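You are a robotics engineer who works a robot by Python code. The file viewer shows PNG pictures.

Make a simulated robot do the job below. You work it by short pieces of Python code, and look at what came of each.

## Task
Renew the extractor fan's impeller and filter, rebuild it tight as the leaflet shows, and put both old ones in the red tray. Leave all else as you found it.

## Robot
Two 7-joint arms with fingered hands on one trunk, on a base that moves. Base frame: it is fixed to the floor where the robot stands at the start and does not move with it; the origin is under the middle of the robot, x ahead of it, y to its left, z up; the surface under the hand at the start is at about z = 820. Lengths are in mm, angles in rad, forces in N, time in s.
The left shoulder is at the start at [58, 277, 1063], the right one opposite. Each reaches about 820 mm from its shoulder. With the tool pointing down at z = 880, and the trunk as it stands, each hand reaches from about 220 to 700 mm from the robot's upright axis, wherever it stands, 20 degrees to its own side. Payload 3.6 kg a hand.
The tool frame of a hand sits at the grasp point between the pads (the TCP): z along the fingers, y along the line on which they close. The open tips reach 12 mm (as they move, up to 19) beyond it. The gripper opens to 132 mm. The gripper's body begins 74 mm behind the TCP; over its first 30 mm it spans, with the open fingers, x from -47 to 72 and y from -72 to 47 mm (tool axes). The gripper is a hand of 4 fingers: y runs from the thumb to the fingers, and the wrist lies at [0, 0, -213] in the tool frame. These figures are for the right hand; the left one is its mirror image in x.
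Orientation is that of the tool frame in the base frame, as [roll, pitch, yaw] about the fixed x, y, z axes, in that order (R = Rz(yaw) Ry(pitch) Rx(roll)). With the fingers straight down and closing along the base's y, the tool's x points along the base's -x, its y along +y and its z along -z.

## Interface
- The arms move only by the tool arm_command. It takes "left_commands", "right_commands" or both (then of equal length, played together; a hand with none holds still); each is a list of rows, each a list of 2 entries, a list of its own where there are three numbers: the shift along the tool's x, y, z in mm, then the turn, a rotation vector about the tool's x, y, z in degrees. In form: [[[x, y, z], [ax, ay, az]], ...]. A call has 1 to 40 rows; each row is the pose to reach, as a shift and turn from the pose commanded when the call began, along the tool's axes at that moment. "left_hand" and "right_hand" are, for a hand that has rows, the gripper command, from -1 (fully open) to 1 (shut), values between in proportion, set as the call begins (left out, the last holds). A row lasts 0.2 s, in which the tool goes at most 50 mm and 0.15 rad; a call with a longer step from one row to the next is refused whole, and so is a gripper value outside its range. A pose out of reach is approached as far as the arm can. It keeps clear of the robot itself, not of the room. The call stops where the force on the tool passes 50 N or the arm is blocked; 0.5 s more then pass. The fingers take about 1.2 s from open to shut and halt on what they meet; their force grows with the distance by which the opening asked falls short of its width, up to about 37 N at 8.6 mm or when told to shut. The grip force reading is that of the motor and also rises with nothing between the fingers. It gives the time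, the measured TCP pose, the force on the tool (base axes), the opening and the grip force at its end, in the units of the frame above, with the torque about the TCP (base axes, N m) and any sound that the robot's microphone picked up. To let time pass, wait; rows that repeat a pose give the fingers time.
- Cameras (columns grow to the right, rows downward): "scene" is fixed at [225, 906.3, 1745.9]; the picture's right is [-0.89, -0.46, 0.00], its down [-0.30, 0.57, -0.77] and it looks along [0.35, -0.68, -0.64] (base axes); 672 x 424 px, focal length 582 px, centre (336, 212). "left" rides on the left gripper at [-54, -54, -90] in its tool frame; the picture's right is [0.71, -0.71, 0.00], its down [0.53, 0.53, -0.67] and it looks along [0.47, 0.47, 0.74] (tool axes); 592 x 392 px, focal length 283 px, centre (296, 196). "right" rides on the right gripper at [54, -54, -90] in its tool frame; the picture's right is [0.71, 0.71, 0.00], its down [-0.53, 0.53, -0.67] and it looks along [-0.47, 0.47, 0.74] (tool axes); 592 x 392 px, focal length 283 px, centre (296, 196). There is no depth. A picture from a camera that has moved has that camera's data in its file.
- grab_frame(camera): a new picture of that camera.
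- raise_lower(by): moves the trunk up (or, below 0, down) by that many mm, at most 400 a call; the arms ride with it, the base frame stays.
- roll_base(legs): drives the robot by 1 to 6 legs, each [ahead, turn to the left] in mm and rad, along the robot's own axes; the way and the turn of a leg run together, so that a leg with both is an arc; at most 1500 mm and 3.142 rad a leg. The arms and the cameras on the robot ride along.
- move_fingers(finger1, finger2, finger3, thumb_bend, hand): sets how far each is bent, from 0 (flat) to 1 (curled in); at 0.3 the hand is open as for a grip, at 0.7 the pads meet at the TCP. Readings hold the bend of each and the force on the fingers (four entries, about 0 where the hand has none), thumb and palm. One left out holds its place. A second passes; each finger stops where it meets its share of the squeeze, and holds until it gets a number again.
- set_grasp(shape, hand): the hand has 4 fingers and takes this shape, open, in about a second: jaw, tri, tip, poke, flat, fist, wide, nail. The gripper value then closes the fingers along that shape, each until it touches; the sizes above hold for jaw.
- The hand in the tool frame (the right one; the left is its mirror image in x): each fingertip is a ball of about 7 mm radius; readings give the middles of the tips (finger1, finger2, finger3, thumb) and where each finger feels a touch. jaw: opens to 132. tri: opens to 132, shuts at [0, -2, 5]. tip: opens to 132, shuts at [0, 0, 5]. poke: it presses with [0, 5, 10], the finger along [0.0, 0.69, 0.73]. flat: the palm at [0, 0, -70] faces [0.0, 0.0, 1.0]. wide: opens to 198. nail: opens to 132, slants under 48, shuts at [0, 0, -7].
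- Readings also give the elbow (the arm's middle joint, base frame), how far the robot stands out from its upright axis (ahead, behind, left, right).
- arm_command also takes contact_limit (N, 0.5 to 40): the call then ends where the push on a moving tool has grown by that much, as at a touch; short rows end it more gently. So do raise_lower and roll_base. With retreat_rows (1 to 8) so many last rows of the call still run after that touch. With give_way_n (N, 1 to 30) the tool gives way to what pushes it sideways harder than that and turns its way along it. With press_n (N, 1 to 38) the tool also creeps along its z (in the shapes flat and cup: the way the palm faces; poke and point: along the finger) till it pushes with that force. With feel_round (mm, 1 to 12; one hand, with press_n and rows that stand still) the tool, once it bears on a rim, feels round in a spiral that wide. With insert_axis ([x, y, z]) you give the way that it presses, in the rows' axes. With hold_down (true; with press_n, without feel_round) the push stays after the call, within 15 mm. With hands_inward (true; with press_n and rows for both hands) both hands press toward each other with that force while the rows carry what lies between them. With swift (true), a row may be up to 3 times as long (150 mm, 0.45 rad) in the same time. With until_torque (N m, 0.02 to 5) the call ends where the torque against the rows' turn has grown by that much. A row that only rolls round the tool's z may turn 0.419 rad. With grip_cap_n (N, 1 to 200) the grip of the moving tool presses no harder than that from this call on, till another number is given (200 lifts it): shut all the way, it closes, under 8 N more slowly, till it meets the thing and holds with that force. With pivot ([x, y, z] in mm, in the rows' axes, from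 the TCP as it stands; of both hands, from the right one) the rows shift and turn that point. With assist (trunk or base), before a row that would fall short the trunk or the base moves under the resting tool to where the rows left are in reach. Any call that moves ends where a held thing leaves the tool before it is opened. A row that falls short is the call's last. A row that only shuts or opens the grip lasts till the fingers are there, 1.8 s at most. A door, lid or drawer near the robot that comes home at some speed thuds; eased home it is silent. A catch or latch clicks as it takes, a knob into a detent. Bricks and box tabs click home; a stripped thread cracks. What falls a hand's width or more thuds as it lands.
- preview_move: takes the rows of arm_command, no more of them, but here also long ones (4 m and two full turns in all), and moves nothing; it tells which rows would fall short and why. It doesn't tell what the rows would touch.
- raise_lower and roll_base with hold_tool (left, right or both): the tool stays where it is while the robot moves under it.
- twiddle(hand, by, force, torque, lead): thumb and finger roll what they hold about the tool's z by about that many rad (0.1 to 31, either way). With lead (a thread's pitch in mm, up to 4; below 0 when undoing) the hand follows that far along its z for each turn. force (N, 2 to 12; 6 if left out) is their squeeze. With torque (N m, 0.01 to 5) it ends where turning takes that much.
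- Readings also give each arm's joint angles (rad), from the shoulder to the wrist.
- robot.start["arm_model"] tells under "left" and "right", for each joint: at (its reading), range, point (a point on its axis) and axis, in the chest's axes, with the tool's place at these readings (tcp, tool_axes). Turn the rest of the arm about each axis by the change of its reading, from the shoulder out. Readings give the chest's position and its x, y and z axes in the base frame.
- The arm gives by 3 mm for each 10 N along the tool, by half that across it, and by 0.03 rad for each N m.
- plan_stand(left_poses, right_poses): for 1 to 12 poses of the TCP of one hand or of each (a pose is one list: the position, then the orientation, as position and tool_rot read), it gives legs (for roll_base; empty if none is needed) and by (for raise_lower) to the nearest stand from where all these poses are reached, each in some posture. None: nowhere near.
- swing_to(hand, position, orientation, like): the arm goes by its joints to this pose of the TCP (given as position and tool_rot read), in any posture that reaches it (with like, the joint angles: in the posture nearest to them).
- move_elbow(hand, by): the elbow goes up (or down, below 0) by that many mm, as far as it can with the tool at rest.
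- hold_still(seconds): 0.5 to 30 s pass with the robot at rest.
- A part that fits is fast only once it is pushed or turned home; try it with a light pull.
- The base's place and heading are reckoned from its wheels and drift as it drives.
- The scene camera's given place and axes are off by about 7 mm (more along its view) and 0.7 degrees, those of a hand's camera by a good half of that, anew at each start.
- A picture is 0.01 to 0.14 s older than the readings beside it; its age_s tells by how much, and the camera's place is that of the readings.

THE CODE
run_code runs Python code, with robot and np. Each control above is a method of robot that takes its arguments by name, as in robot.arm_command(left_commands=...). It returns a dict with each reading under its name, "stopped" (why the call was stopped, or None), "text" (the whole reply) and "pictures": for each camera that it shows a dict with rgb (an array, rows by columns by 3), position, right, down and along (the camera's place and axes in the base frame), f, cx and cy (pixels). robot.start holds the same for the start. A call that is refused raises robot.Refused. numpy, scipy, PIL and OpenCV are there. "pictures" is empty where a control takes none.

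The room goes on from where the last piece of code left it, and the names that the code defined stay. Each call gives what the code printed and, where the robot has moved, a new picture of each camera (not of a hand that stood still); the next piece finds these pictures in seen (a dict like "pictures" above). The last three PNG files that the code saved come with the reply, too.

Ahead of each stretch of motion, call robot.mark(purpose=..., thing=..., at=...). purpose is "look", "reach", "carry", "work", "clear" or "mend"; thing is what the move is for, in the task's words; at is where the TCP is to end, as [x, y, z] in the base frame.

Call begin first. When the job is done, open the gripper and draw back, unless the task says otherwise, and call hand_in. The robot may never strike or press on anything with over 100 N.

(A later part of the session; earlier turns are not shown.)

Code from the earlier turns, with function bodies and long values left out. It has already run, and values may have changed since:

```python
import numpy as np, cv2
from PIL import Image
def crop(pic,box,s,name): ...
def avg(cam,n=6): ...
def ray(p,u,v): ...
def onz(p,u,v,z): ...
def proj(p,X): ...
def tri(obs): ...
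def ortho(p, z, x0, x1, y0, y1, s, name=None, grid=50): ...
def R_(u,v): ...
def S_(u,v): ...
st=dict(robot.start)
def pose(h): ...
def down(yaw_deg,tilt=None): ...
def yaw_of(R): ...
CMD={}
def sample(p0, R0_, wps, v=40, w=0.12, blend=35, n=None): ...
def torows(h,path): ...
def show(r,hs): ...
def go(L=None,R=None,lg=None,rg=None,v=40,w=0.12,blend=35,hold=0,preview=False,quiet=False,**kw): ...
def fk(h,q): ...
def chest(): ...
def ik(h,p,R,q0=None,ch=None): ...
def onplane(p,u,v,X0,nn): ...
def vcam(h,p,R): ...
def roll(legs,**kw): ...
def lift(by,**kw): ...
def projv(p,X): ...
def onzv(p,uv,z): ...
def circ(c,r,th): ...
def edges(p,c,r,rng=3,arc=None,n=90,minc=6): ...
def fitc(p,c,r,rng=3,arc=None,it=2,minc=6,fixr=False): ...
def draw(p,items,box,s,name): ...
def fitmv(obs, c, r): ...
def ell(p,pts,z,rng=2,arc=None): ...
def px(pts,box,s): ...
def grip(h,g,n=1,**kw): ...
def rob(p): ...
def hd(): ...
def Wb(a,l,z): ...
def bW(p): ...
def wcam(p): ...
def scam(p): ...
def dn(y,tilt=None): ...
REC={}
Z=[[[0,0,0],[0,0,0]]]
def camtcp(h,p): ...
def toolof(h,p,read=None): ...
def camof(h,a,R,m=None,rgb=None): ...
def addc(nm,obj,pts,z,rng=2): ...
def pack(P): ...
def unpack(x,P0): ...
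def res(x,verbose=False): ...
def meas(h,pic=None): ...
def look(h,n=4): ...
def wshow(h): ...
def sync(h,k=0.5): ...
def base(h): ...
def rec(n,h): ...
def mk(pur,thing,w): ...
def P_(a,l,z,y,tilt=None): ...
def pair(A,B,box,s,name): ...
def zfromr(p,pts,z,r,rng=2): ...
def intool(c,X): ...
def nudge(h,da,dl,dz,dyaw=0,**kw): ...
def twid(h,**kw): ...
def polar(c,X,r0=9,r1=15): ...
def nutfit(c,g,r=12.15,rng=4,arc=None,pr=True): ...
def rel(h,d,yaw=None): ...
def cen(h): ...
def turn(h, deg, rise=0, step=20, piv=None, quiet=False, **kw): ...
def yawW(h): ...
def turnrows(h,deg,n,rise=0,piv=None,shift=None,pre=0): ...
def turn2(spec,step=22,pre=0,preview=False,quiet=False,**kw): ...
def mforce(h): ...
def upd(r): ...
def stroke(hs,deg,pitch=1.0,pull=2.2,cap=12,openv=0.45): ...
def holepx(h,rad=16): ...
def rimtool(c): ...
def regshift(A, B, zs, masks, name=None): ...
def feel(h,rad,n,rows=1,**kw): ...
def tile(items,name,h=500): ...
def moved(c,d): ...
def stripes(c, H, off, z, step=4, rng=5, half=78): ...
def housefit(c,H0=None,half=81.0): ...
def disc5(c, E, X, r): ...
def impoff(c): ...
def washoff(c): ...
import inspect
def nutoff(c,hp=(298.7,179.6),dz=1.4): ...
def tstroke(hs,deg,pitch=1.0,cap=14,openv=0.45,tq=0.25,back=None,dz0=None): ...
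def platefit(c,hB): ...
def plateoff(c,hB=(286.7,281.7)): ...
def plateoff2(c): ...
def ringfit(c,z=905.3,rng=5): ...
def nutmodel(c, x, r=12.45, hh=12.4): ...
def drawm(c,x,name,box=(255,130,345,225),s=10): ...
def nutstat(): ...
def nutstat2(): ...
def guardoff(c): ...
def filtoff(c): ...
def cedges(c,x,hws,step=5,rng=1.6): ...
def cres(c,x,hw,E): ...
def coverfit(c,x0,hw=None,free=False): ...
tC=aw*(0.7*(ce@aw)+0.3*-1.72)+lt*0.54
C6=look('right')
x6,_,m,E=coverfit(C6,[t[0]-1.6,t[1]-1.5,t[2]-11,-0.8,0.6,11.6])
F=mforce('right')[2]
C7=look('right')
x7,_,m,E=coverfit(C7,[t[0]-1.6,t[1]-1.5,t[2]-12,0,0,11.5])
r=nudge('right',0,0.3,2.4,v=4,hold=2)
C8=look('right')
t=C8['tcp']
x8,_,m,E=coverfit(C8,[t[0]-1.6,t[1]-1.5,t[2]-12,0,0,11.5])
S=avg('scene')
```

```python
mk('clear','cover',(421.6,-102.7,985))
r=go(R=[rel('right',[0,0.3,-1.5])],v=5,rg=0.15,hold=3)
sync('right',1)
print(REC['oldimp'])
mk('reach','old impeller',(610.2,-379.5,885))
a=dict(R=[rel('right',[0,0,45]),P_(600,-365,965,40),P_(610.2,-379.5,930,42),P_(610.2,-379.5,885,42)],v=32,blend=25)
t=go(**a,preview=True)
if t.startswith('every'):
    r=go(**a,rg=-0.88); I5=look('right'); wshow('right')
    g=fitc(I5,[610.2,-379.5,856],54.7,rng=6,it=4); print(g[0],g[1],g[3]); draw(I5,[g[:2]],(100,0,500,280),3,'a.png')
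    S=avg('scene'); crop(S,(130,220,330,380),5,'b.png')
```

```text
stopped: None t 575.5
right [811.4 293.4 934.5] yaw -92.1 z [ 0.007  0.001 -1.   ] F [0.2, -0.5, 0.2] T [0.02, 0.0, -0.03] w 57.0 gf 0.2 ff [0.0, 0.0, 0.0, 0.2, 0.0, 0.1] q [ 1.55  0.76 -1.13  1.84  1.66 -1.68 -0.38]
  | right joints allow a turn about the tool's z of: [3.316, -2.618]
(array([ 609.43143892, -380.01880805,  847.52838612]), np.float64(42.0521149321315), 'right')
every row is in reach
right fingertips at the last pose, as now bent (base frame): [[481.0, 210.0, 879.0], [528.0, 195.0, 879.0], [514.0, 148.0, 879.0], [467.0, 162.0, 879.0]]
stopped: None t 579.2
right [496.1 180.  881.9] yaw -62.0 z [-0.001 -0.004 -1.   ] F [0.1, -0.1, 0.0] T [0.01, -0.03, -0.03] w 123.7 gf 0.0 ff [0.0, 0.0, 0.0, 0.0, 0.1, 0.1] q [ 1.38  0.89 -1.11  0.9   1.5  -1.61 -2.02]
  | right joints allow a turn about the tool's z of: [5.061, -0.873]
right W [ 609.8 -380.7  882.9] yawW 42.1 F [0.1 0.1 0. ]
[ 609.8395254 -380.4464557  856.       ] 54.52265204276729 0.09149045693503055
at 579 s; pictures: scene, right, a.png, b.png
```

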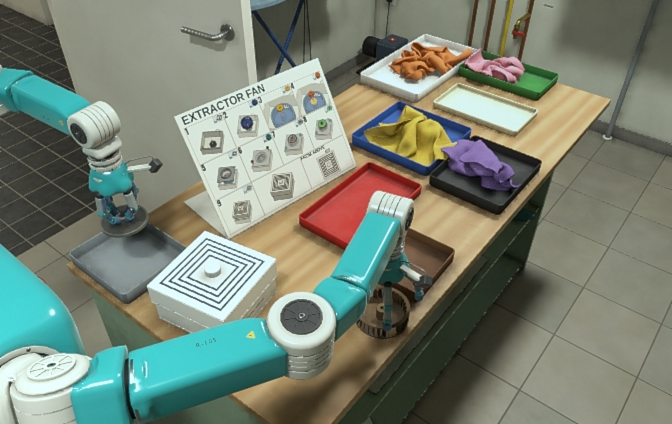

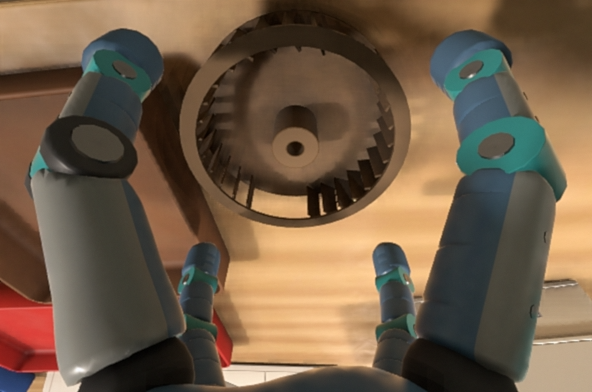

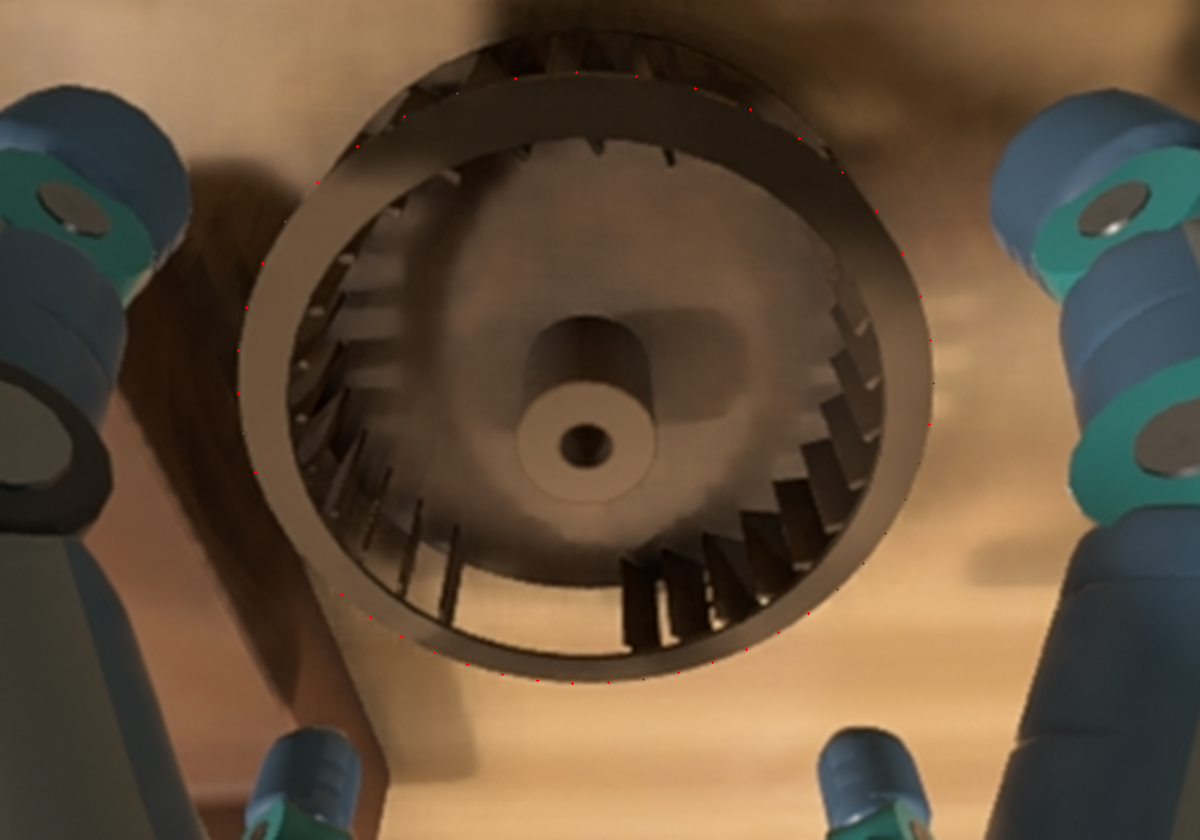

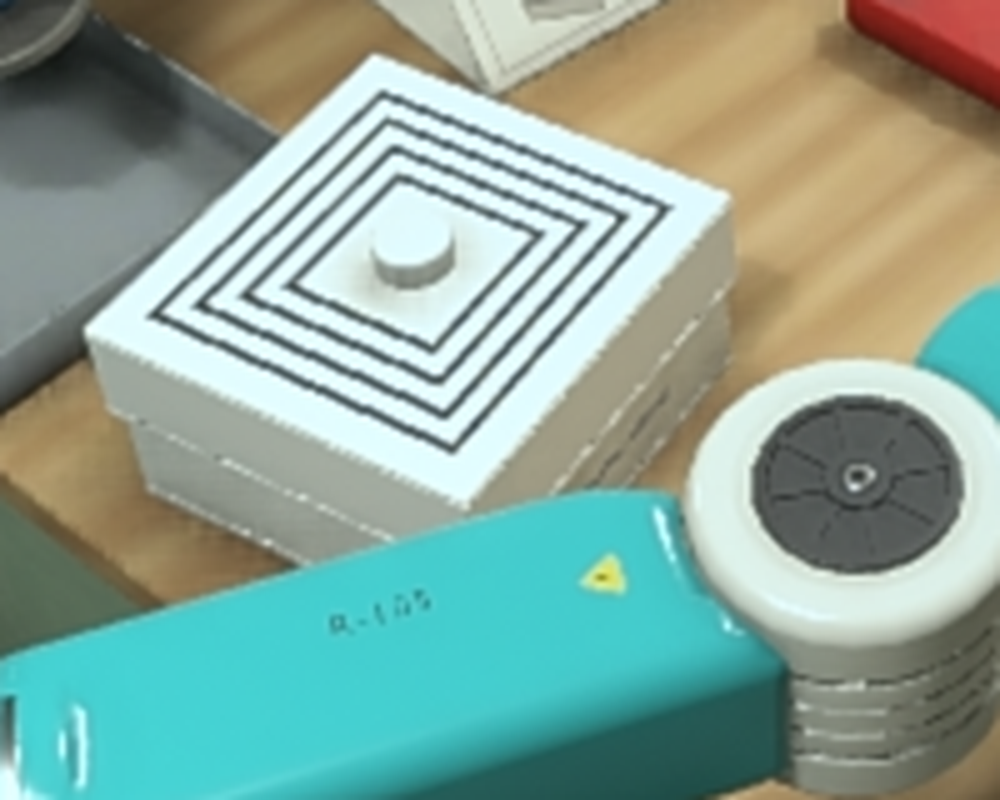

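```python
r=go(R=[rel('right',[0,0.3,-36])],v=14,contact_limit=6); wshow('right')
if r.get('stopped') is None:
    grip('right',1,n=2,grip_cap_n=18)
    mk('carry','old impeller',(430,-290,975))
    r=go(R=[rel('right',[0,0,95]),P_(430,-290,975,25)],v=26,blend=35)
    I6=look('right'); wshow('right')
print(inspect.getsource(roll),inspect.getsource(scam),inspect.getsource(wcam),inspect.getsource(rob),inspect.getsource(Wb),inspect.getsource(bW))
```

```text
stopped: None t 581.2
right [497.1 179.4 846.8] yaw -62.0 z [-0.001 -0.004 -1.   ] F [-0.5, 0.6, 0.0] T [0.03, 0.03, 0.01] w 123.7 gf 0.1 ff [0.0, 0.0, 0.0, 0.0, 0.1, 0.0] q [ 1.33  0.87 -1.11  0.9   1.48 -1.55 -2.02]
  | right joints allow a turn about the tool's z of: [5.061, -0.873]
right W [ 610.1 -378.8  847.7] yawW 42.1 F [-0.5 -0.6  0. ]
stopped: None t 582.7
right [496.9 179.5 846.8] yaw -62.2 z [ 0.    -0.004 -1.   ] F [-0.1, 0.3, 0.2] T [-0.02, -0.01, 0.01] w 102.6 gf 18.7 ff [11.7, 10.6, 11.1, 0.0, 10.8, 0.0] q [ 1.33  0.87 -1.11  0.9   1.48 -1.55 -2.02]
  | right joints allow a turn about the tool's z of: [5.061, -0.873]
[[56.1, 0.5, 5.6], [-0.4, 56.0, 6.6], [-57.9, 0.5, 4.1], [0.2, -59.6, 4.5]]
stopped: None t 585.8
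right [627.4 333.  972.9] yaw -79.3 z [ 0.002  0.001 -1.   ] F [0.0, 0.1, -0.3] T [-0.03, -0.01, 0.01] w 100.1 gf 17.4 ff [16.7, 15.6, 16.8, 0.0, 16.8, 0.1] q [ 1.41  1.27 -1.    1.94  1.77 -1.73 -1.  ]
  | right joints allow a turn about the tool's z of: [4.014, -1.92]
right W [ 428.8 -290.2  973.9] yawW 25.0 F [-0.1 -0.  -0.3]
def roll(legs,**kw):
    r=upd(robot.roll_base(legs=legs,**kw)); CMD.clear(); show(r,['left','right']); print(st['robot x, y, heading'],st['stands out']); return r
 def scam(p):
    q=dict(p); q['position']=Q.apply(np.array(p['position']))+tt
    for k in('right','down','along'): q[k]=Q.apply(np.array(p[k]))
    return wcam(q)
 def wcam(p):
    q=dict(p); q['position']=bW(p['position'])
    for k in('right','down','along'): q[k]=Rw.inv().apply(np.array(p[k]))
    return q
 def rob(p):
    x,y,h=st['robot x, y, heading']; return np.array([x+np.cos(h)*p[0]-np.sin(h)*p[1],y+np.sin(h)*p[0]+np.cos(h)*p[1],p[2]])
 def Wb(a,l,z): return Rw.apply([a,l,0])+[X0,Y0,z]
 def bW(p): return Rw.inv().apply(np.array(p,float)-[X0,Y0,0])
at 586 s; pictures: scene, right
```

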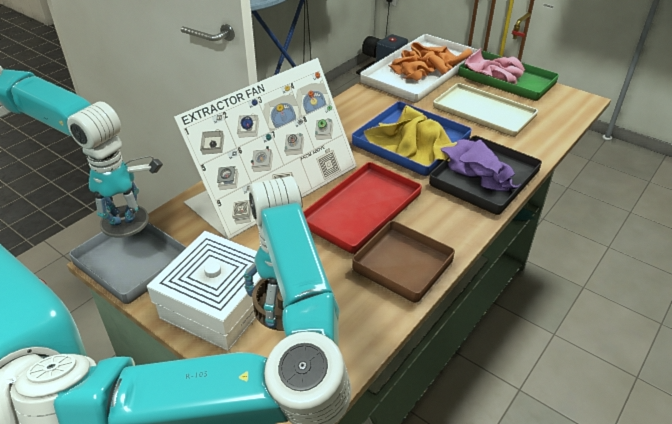

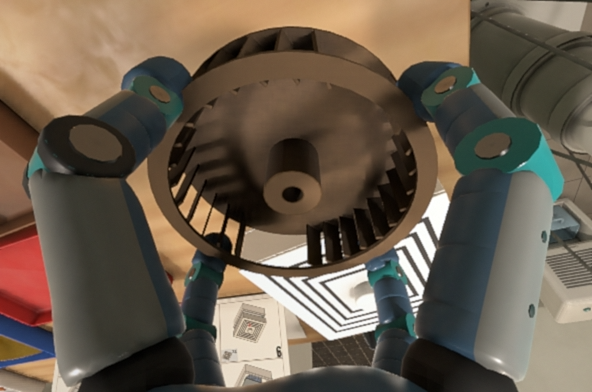

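```python
S=avg('scene'); SC=scam(S); print(st['stands out'],st['robot x, y, heading'])
for n,p,z in [('tbl far-front',(611,99),820),('tbl front',(345,412),820),('tbl front2',(480,254),820),('tbl back-left',(68,262),820),('tbl end',(170,347),820),('red1',(370,161),850),('red2',(422,185),850),('red3',(352,246),850),('red4',(298,216),850),('fan',(212,268),935),('door',(100,215),0),('door2',(180,180),0),('floor',(10,255),0)]:
    print(n,onz(SC,*p,z).round(0))
print('start',bW([0,0,0]).round(0), np.degrees(0+1.819))
Image.fromarray(S['rgb']).resize((1680,1060),Image.LANCZOS).save('a.png')
```

```text
[499.0, 261.0, 464.0, 582.0] [1014.5, 677.5, -1.819]
tbl far-front [1821. -393.  820.]
tbl front [ 410. -456.  820.]
tbl front2 [ 915. -435.  820.]
tbl back-left [291. 255. 820.]
tbl end [ 296. -109.  820.]
red1 [1008.  -43.  850.]
red2 [1010. -208.  850.]
red3 [ 721. -216.  850.]
red4 [718. -53. 850.]
fan [ 425. -105.  935.]
door [ 830. 1365.   -0.]
door2 [1240. 1301.    0.]
floor [ 431. 1423.    0.]
start [ 906. -817.    0.] 104.22102293429674
at 586 s; pictures: a.png
```

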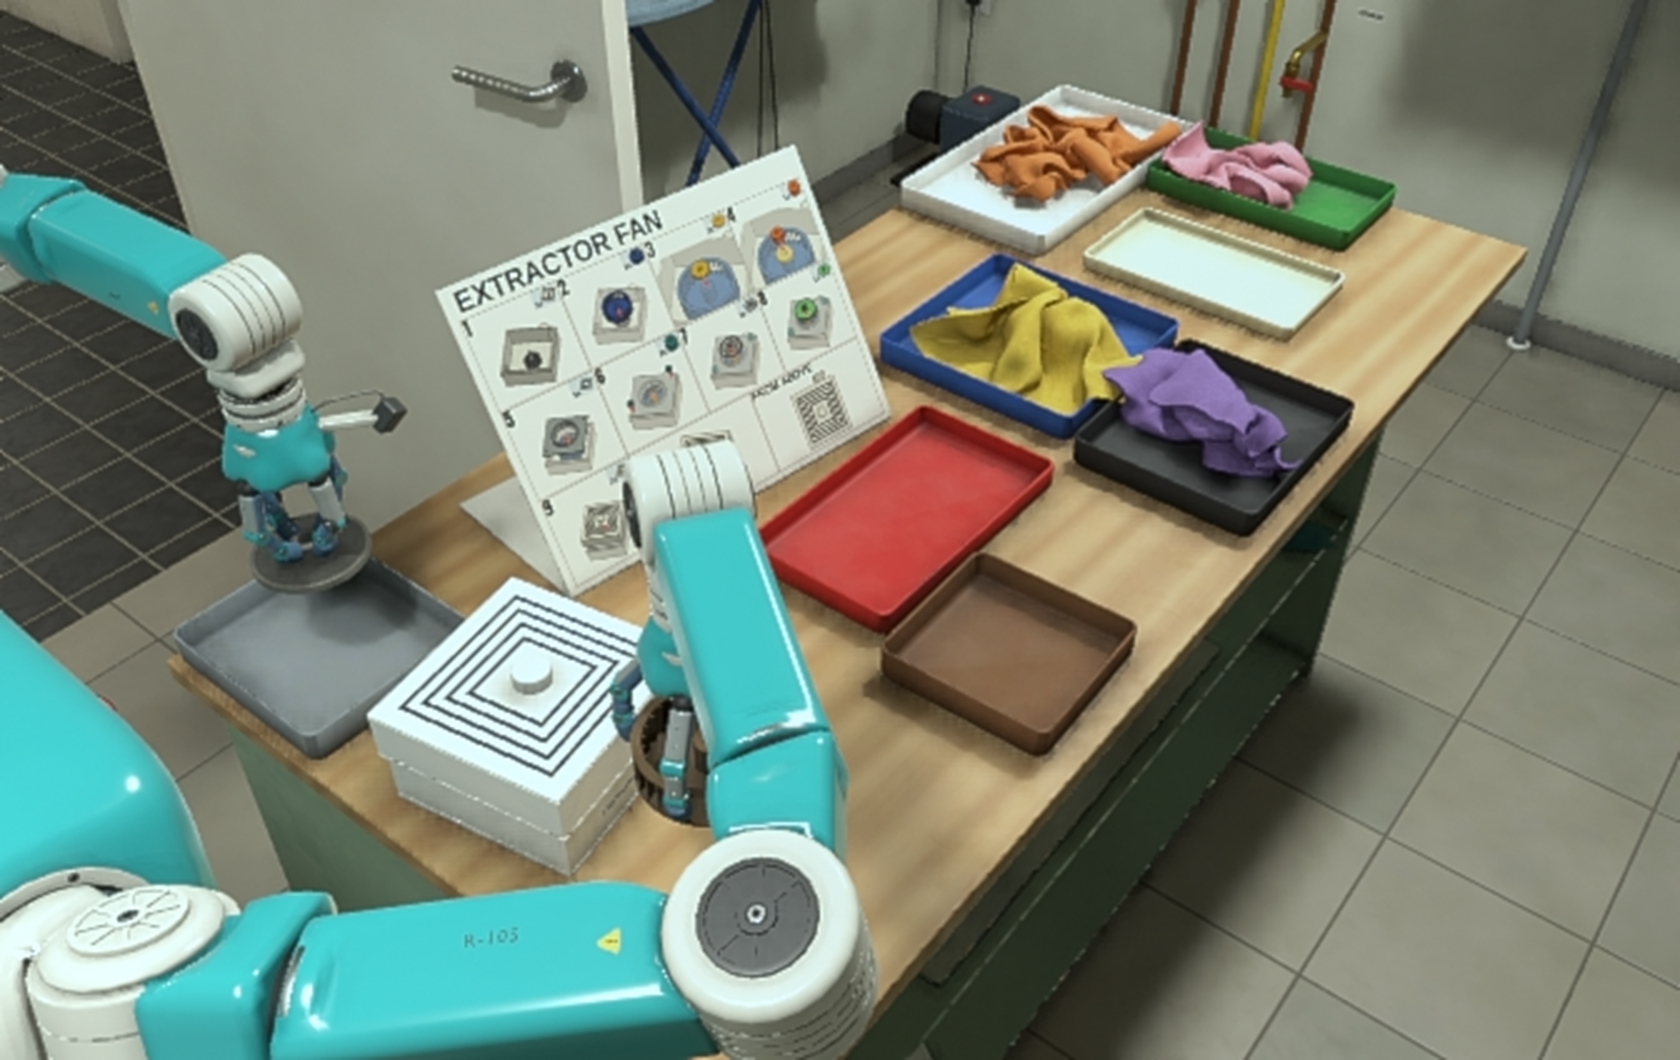

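```python
def sim(legs,P=(60,0),h=0):
    P=np.array(P,float); out=[]
    for d,t in legs:
        for i in range(40):
            h+=t/80; P=P+d/40*np.array([np.cos(h),np.sin(h)]); h+=t/80; out.append((*P,h))
    return np.array(out)
legs=[[-315,-1.43],[705,0],[615,1.43],[390,0]]
T=sim(legs+[[192,1.6]])
tb=np.array([[291,255],[305,-461],[1821,-393],[1790,320]],np.float32)
def foot(p):
    c,s=np.cos(p[2]),np.sin(p[2]); u=np.r_[np.linspace(-315,195,20)]; v=np.linspace(-220,220,20)
    Lp=np.vstack([np.c_[u,0*u+220],np.c_[u,0*u-220],np.c_[0*v+195,v],np.c_[0*v-315,v]]); return p[:2]+Lp@np.array([[c,s],[-s,c]])
cl=[min(-cv2.pointPolygonTest(tb,(float(x),float(y)),True) for x,y in foot(p)) for p in T]
print([round(min(cl[i*40:(i+1)*40])) for i in range(5)],T[39::40].round(2))
mk('carry','old impeller and old filter',(800,-130,970))
r=roll(legs)
```

```text
[37, 147, 147, 197, 98] [[-158.11  189.38   -1.43]
 [ -59.18 -508.65   -1.43]
 [ 366.66 -878.38   -0.  ]
 [ 756.66 -878.38   -0.  ]
 [ 876.62 -754.87    1.6 ]]
stopped: None t 599.6
left [ -57.5 -133.5  965.4] yaw -96.3 z [-0.005 -0.    -1.   ] F [0.2, -0.3, -0.5] T [-0.01, 0.01, 0.0] w 19.9 gf 7.1 ff [4.8, 7.2, 5.1, 0.1, 6.4, 0.0] q [ 1.74  0.9  -1.29  1.99 -1.31  1.54  0.06]
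right [-466.9  -59.4  973.9] yaw -81.5 z [-0.001 -0.001 -1.   ] F [-0.8, -0.4, -0.6] T [0.01, 0.02, -0.02] w 99.5 gf 18.2 ff [16.0, 16.3, 16.9, 0.0, 15.7, 0.1] q [ 1.41  1.27 -1.    1.94  1.76 -1.73 -1.  ]
  | cut short: leg 1, 3
[-65.5, 270.4, -1.859] [499.0, 259.0, 465.0, 581.0]
at 600 s; pictures: scene, right, left
```

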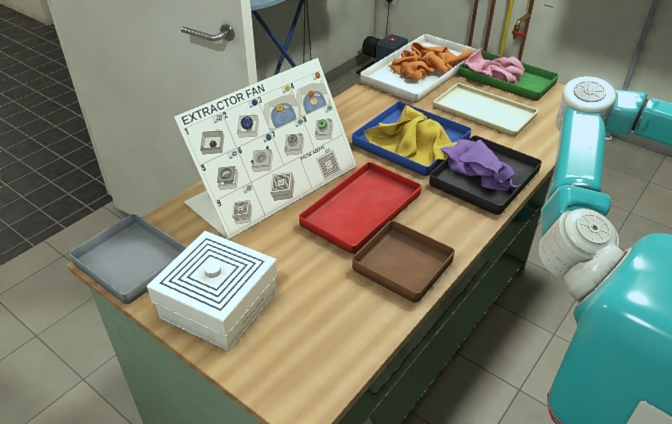

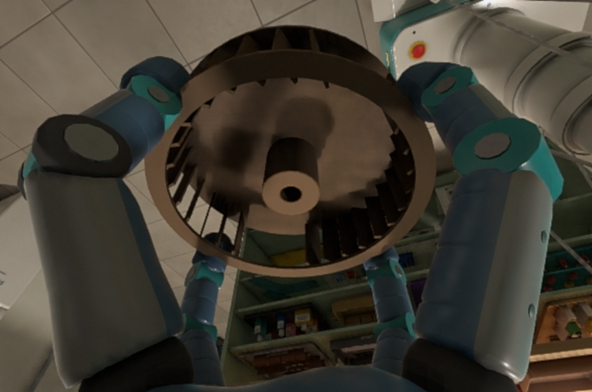

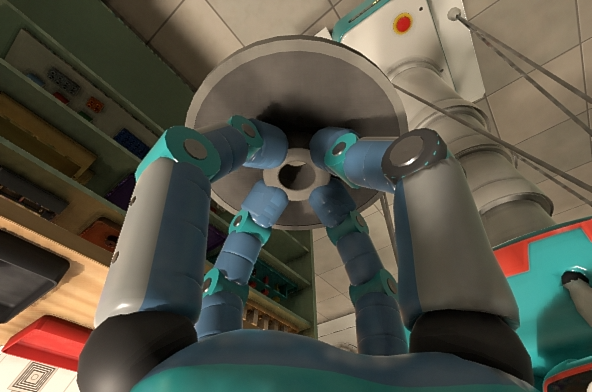

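```python
print(r['text'].split('\n')[-3:])
r=roll([[250,1.65]])
x,y,h=st['robot x, y, heading']; print(bW([x,y,0]).round(0),np.degrees(h+1.819))
L1=look('left'); R1=look('right'); S=avg('scene'); print(L1['tcp'],R1['tcp'])
Image.fromarray(np.vstack([L1['rgb'],R1['rgb']])).resize((1184,1568),Image.LANCZOS).save('a.png')
```

```text
['chest position: [-68.4, 260.3, 1077.5]', 'chest axes: [[-0.2798, -0.9581, -0.061], [0.9599, -0.2803, -0.0001], [-0.017, -0.0586, 0.9981]]', 'cut short: leg 1, 3']
stopped: None t 604.7
left [438.8  56.9 965.9] yaw -2.1 z [ 0.004 -0.003 -1.   ] F [-0.8, -1.2, -0.3] T [0.03, -0.02, 0.01] w 19.9 gf 7.3 ff [4.9, 7.1, 5.1, 0.0, 6.5, 0.0] q [ 1.74  0.9  -1.29  2.   -1.31  1.54  0.06]
right [ 394.  -356.2  975.1] yaw 12.8 z [ 0.005 -0.001 -1.   ] F [0.0, -0.9, -1.1] T [0.01, -0.05, -0.01] w 99.2 gf 18.4 ff [15.5, 15.7, 16.7, 0.0, 15.4, 0.0] q [ 1.41  1.27 -1.    1.94  1.76 -1.73 -1.  ]
  | cut short: leg 1
[32.5, 17.5, -0.205] [497.0, 260.0, 465.0, 582.0]
[ 881. -790.    0.] 92.47538813411487
[ 743.09395256 -405.94979495  965.76398489] [1154.2735968  -347.64454034  975.69759599]
at 605 s; pictures: scene, right, left, a.png
```

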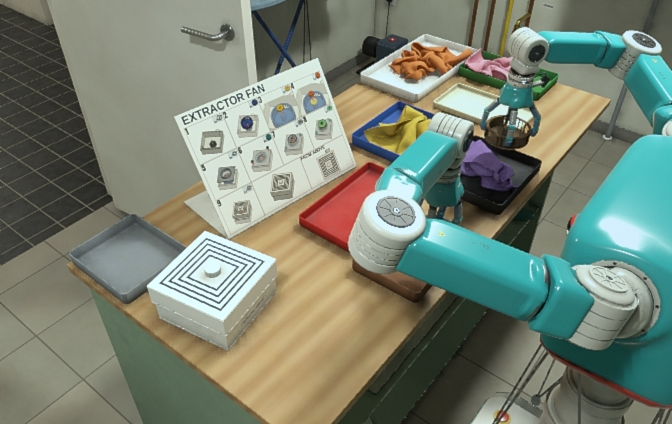

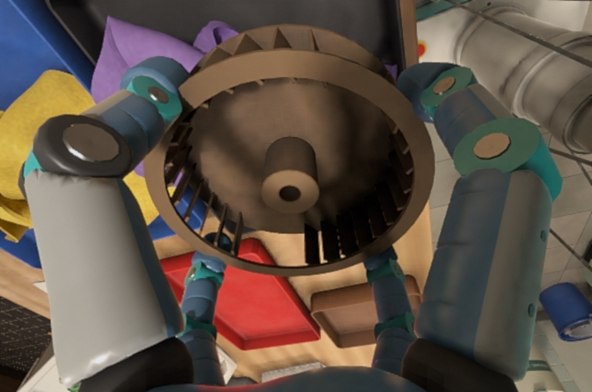

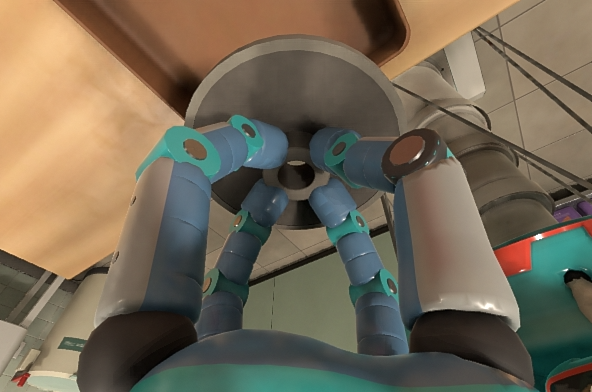

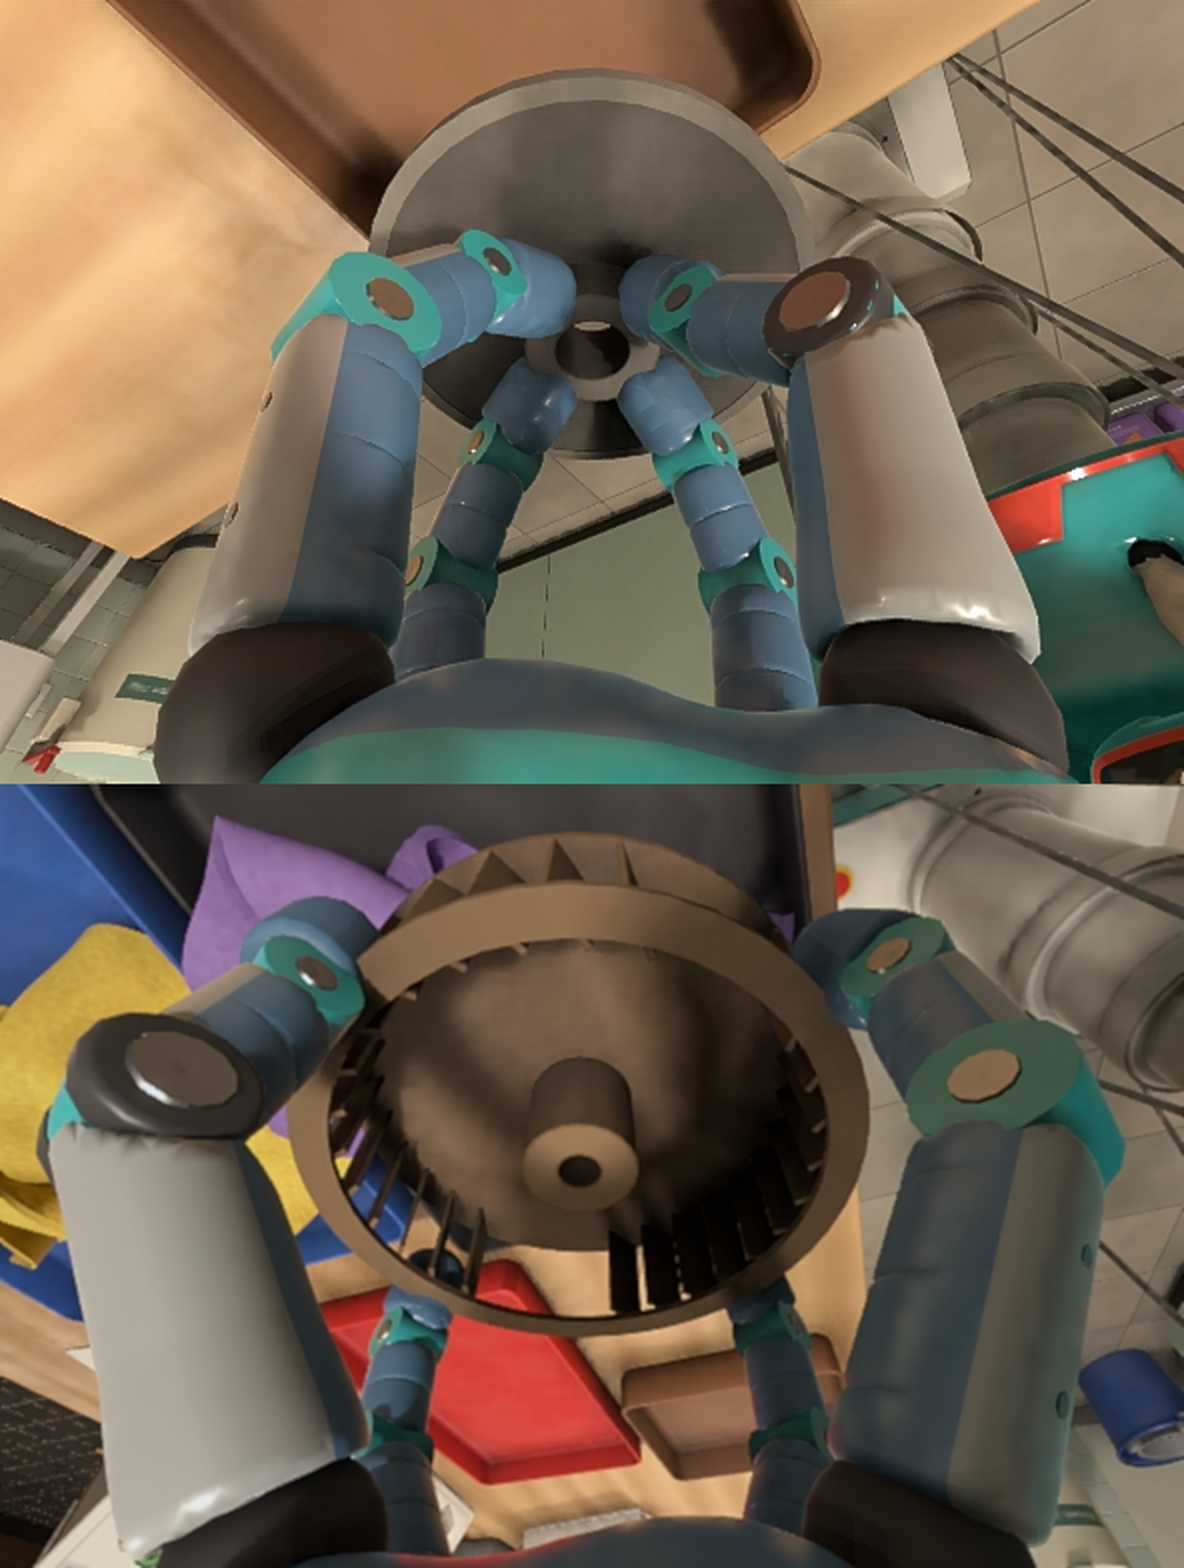

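```python
for p in[(252.5,239),(320,337),(243.5,349)]: print('red',onz(R1,*p,850).round(0))
for p in[(520,0),(395,81.5),(68.5,279)]: print('edge',onz(L1,*p,820).round(0))
for p in[(416,0),(431,280)]: print('edgeR',onz(R1,*p,820).round(0))
SC=scam(S); print('imp in scene',onz(SC,508,126,984).round(0))
```

```text
red [ 993. -241.  850.]
red [ 694. -245.  850.]
red [683. -84. 850.]
edge [ 895. -453.  820.]
edge [ 803. -459.  820.]
edge [ 282. -476.  820.]
edgeR [1171. -443.  820.]
edgeR [ 781. -451.  820.]
imp in scene [1194. -324.  984.]
at 605 s; pictures: none, as the robot has not moved
```

```python
r=roll([[50,0]])
x,y,h=st['robot x, y, heading']; print(bW([x,y,0]).round(0),np.degrees(h+1.819))
mk('carry','old impeller and old filter',(910,-152,905))
a=dict(L=[P_(762,-175,955,135),P_(762,-160,935,137),P_(762,-160,900,137)],R=[P_(930,-170,965,135),P_(910,-152,940,137),P_(910,-152,905,137)],v=28,blend=20)
t=go(**a,preview=True)
go(L=[P_(762,-160,843,137)],R=[P_(910,-150,850,137)],preview=True)
if t.startswith('every'):
    r=go(**a)
    L2=look('left'); R2=look('right'); wshow('left'); wshow('right')
    Image.fromarray(np.vstack([L2['rgb'],R2['rgb']])).resize((1184,1568),Image.LANCZOS).save('a.png')
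```

```text
stopped: None t 606.3
left [490.   49.4 966.1] yaw -2.1 z [ 0.004 -0.005 -1.   ] F [0.0, 0.0, -0.1] T [0.03, 0.0, -0.01] w 20.4 gf 7.3 ff [5.5, 6.1, 5.3, 0.1, 6.1, 0.0] q [ 1.74  0.91 -1.29  2.   -1.31  1.54  0.06]
right [ 444.4 -363.9  975. ] yaw 12.9 z [ 0.002 -0.001 -1.   ] F [-0.8, 0.3, -0.3] T [-0.01, 0.03, 0.0] w 99.2 gf 18.0 ff [15.4, 15.5, 17.0, 0.0, 15.5, 0.0] q [ 1.41  1.27 -1.    1.94  1.76 -1.73 -1.  ]
[84.1, 10.9, -0.212] [499.0, 256.0, 466.0, 581.0]
[ 875. -738.    0.] 92.0743176775233
every row is in reach
left fingertips at the last pose, as now bent (base frame): [[685.0, -13.0, 895.0], [663.0, -8.0, 895.0], [658.0, -31.0, 894.0], [680.0, -34.0, 894.0]]
right fingertips at the last pose, as now bent (base frame): [[598.0, -197.0, 898.0], [615.0, -122.0, 897.0], [692.0, -136.0, 898.0], [676.0, -216.0, 898.0]]
every row is in reach
left fingertips at the last pose, as now bent (base frame): [[685.0, -13.0, 838.0], [663.0, -8.0, 838.0], [658.0, -31.0, 837.0], [680.0, -34.0, 837.0]]
right fingertips at the last pose, as now bent (base frame): [[600.0, -197.0, 843.0], [617.0, -122.0, 842.0], [694.0, -137.0, 843.0], [678.0, -216.0, 843.0]]
stopped: None t 609.6
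left [671.1 -21.7 898. ] yaw 32.9 z [-0.001  0.001 -1.   ] F [-0.4, -0.2, 0.6] T [0.01, -0.02, 0.03] w 20.5 gf 6.9 ff [6.1, 6.1, 5.7, 0.1, 6.2, 0.1] q [ 1.69  0.46 -1.42  0.96 -1.41  1.52  0.04]
right [ 644.1 -166.1  903.6] yaw 32.6 z [ 0.001 -0.004 -1.   ] F [0.3, 0.3, -0.5] T [0.02, 0.01, -0.02] w 99.2 gf 17.7 ff [15.0, 15.4, 16.9, 0.0, 15.4, 0.0] q [ 1.64  0.32 -1.19  0.82  1.52 -1.63 -1.53]
  | left joints allow a turn about the tool's z of: [2.967, -2.967]
  | right joints allow a turn about the tool's z of: [4.538, -1.396]
left W [ 762.1 -160.5  897.7] yawW 137.0 F [ 0.3 -0.3  0.6]
right W [ 909.  -151.4  904.7] yawW 136.8 F [-0.4  0.2 -0.5]
at 610 s; pictures: scene, right, left, a.png
```

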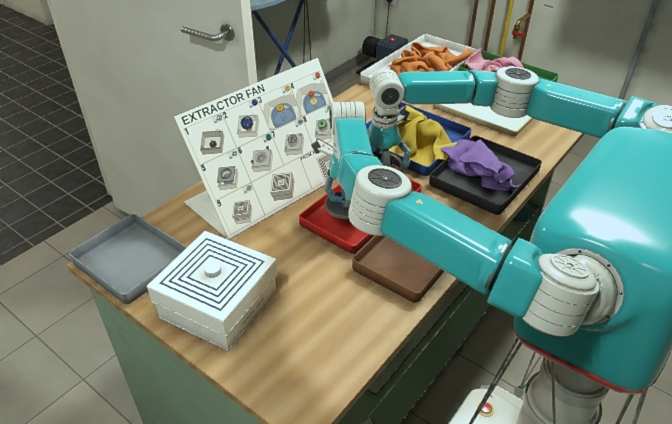

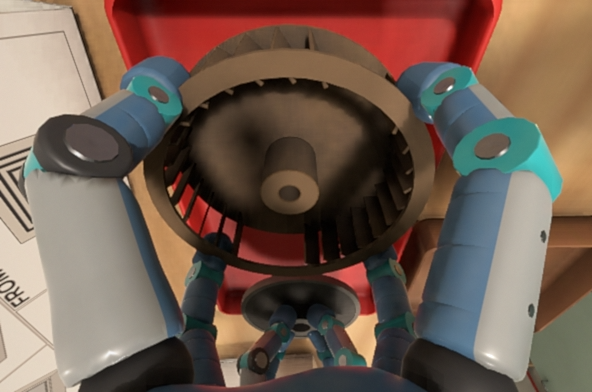

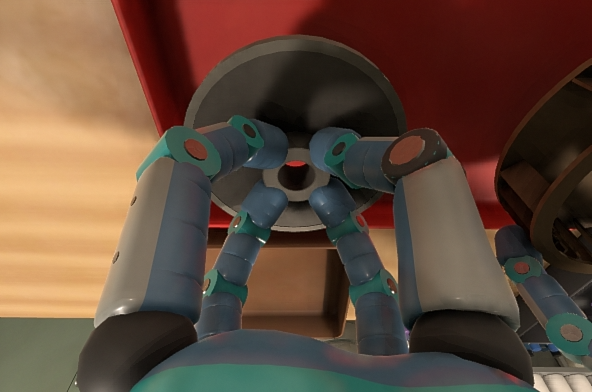

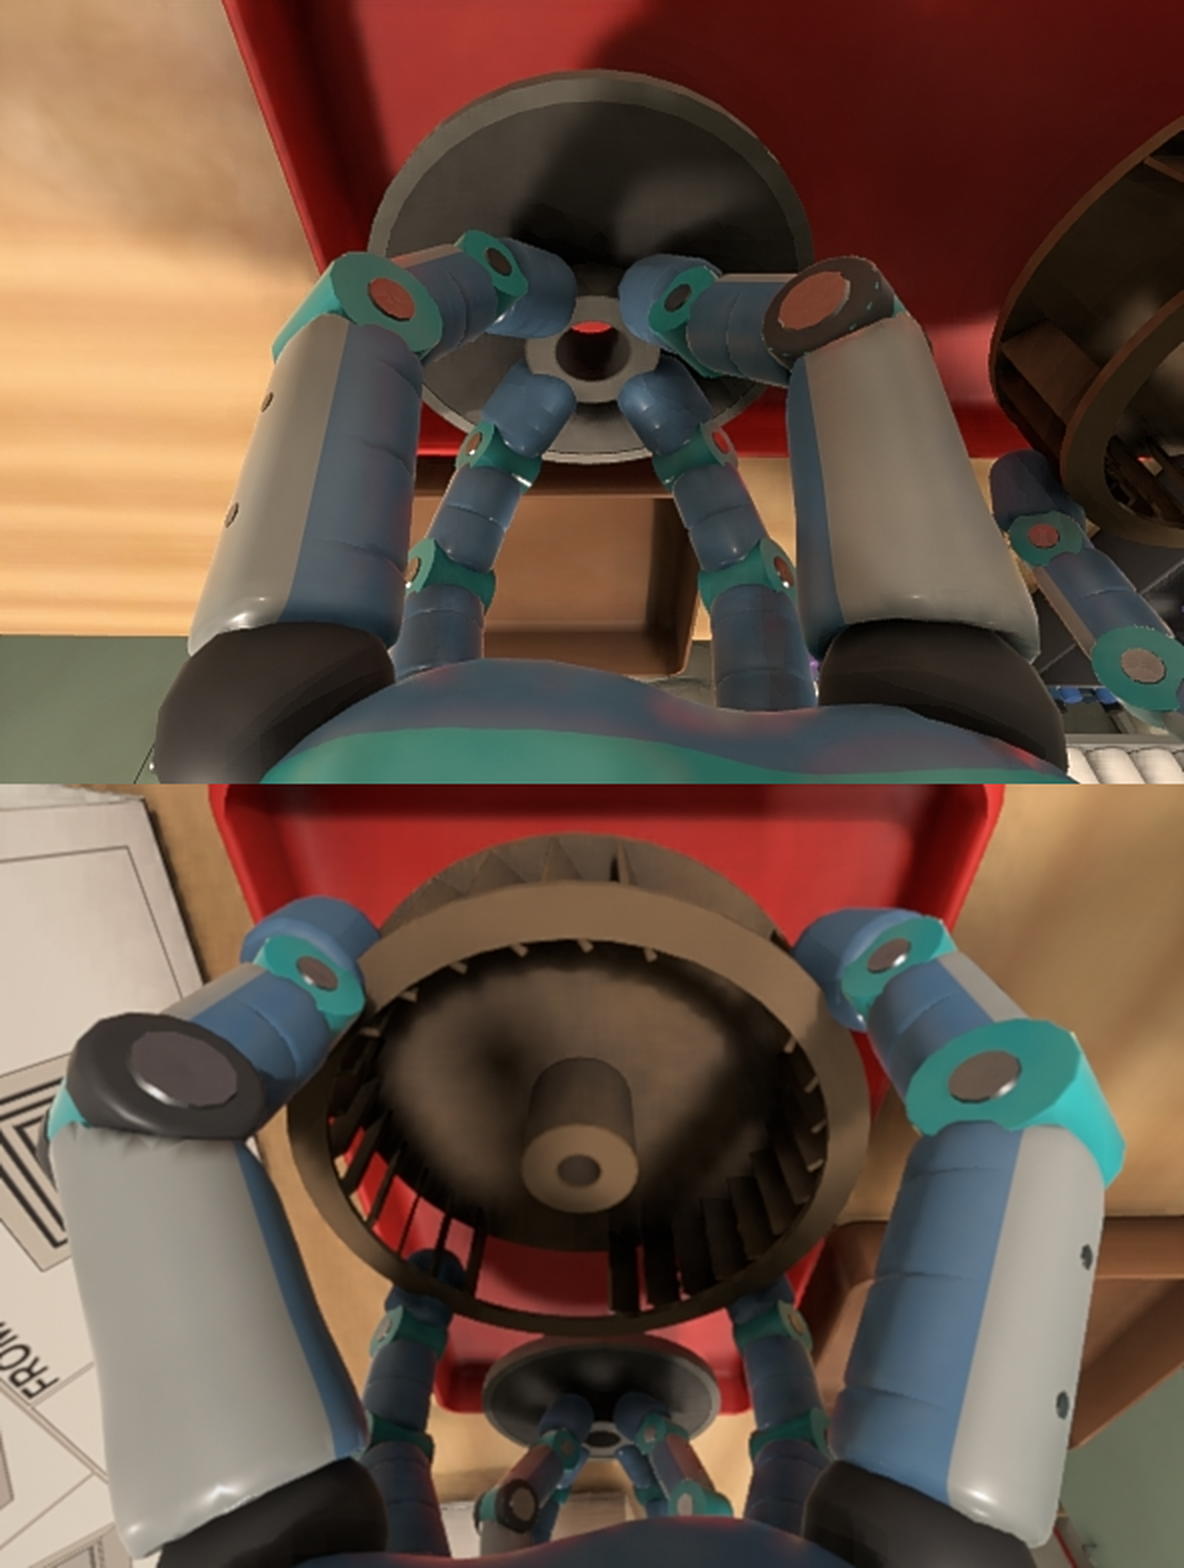

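```python
for p in[(111,0),(160,135),(210,227),(500,229)]: print('L rim',onz(L2,*p,850).round(0))
for p in[(105,5),(128,65),(501,10),(475,80)]: print('R rim',onz(R2,*p,850).round(0))
print('R end floor',onz(R2,300,17,823).round(0))
g=fitc(R2,onz(R2,289,193.5,R2['tcp'][2]+3),4.3,rng=3); print('hub',g[:2])
X,E,m=zfromr(R2,np.array([[143,165],[435,160],[296,276],[296,50]]),913,54.7,rng=3); print('imp rim',X,m)
```

```text
L rim [ 684. -108.  850.]
L rim [ 686. -170.  850.]
L rim [ 701. -245.  850.]
L rim [ 912. -239.  850.]
R rim [963. -68. 850.]
R rim [939. -69. 850.]
R rim [ 966. -239.  850.]
R rim [ 937. -241.  850.]
R end floor [ 957. -152.  823.]
hub (array([ 908.53174087, -149.39314993,  907.67495574]), np.float64(4.436734099027135))
imp rim [ 909.1527429  -149.45248775  911.99982982] 0.13330781169256767
at 610 s; pictures: none, as the robot has not moved
```

```python
mk('carry','old impeller and old filter',(894,-157,851))
r=go(L=[rel('left',[-5,1,-20]),rel('left',[-5,1,-56])],R=[rel('right',[-15,-6,-20]),rel('right',[-15,-6,-55])],v=10,blend=8,contact_limit=3)
wshow('left');wshow('right'); print(mforce('left'),mforce('right'))
```

```text
stopped: stopped in row 8 (right hand): the force on the tool changed by as much as was asked; the commanded pose now lies on the row's line, as far along as the tool got t 612.9
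left [672.5 -18.3 845.3] yaw 32.9 z [-0.002  0.001 -1.   ] F [-0.6, -0.6, 0.2] T [-0.03, 0.0, 0.04] w 20.2 gf 8.0 ff [5.9, 6.5, 5.6, 0.0, 6.6, 0.1] q [ 1.61  0.44 -1.45  0.97 -1.45  1.44  0.04]
right [ 641.4 -152.3  851.9] yaw 32.6 z [ 0.002 -0.001 -1.   ] F [0.8, 1.1, 0.1] T [0.03, 0.02, 0.0] w 99.2 gf 17.7 ff [15.4, 15.4, 16.9, 0.0, 15.4, 0.0] q [ 1.56  0.26 -1.21  0.82  1.47 -1.56 -1.51]
  | left joints allow a turn about the tool's z of: [2.967, -2.967]
  | right joints allow a turn about the tool's z of: [4.538, -1.396]
  | stopped in row 8 (right hand): the force on the tool changed by as much as was asked; the commanded pose now lies on the row's line, as far along as the tool got
left W [ 757.3 -160.5  845.8] yawW 137.0 F [ 0.7 -0.4  0.2]
right W [ 895.7 -157.8  852.8] yawW 136.9 F [-1.3  0.5  0.1]
[ 0.72901101 -0.43421532  0.2       ] [-1.26282127  0.50525484  0.1       ]
at 613 s; pictures: scene, right, left
```

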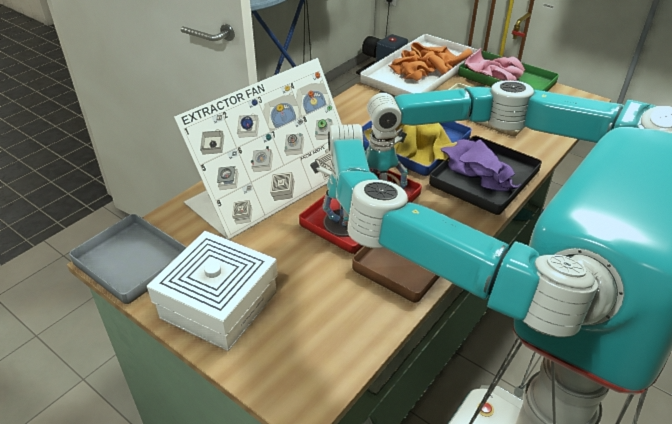

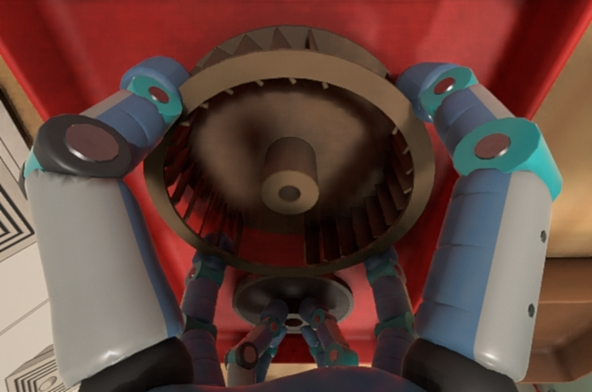

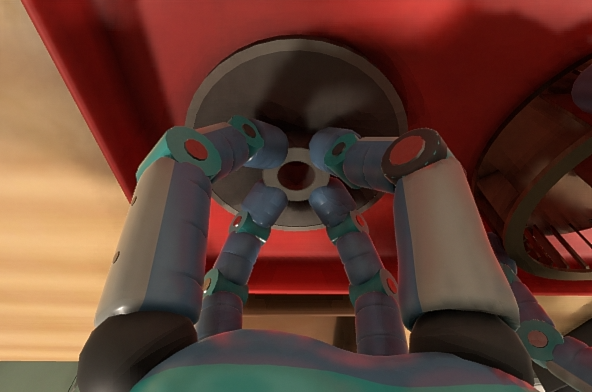

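```python
r=nudge('left',0,0,-5,v=4,contact_limit=2.5); wshow('left')
mk('clear','old impeller and old filter',(896,-158,930))
r=upd(robot.arm_command(left_commands=Z*2,right_commands=Z*2,left_hand=0.35,right_hand=-0.88))
print(st['left_grip_width'],st['right_grip_width'],st['left_finger forces'],st['right_finger forces'],mforce('left'),mforce('right'))
a=dict(L=[rel('left',[0,0,85]),P_(715,-340,1000,115)],R=[rel('right',[0,0,85]),P_(1035,-330,1000,115)],v=28,blend=30)
t=go(**a,preview=True)
if t.startswith('every') and max(st['right_finger forces'])<1 and max(st['left_finger forces'])<1:
    r=go(**a)
    S=avg('scene'); crop(S,(130,130,470,380),4,'a.png')
```

```text
stopped: stopped in row 3 (left hand): the force on the tool changed by as much as was asked; the commanded pose now lies on the row's line, as far along as the tool got t 613.9
left [674.4 -16.7 846. ] yaw 32.9 z [-0.002  0.001 -1.   ] F [-0.8, 0.7, 1.8] T [-0.04, -0.01, 0.04] w 20.1 gf 8.7 ff [6.9, 7.6, 7.1, 0.1, 7.6, 0.1] q [ 1.61  0.44 -1.45  0.96 -1.45  1.44  0.04]
  | left joints allow a turn about the tool's z of: [2.967, -2.967]
  | stopped in row 3 (left hand): the force on the tool changed by as much as was asked; the commanded pose now lies on the row's line, as far along as the tool got
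left W [ 756.3 -159.5  845.8] yawW 137.0 F [-0.5 -0.9  1.8]
43.8 124.2 [0.0, 0.1, 0.0, 0.1, 0.0, 0.0] [0.0, 0.0, 0.0, 0.1, 0.0, 0.1] [-0.04342153 -0.0729011   0.7       ] [-0.0319362   0.12601619 -0.19      ]
every row is in reach
left fingertips at the last pose, as now bent (base frame): [[537.0, 73.0, 994.0], [504.0, 95.0, 994.0], [482.0, 62.0, 994.0], [515.0, 40.0, 994.0]]
right fingertips at the last pose, as now bent (base frame): [[372.0, -258.0, 993.0], [427.0, -177.0, 994.0], [508.0, -232.0, 994.0], [453.0, -313.0, 993.0]]
stopped: None t 618.6
left [509.5  68.5 999.7] yaw 10.6 z [ 0.001  0.001 -1.   ] F [0.1, 0.2, 0.0] T [-0.01, -0.03, 0.01] w 43.8 gf 0.0 ff [0.0, 0.0, 0.1, 0.0, 0.0, 0.0] q [ 1.77  0.96 -1.24  1.93 -1.24  1.62  0.18]
right [ 440.2 -244.   997.2] yaw 10.7 z [ 0.003  0.004 -1.   ] F [-0.3, 0.7, 0.6] T [0.0, 0.01, 0.01] w 124.2 gf 0.0 ff [0.1, 0.0, 0.0, 0.0, 0.0, 0.0] q [ 1.59  1.   -1.03  1.98  1.83 -1.75 -0.61]
  | left joints allow a turn about the tool's z of: [3.142, -2.967]
  | right joints allow a turn about the tool's z of: [3.665, -2.443]
at 619 s; pictures: scene, right, left, a.png
```

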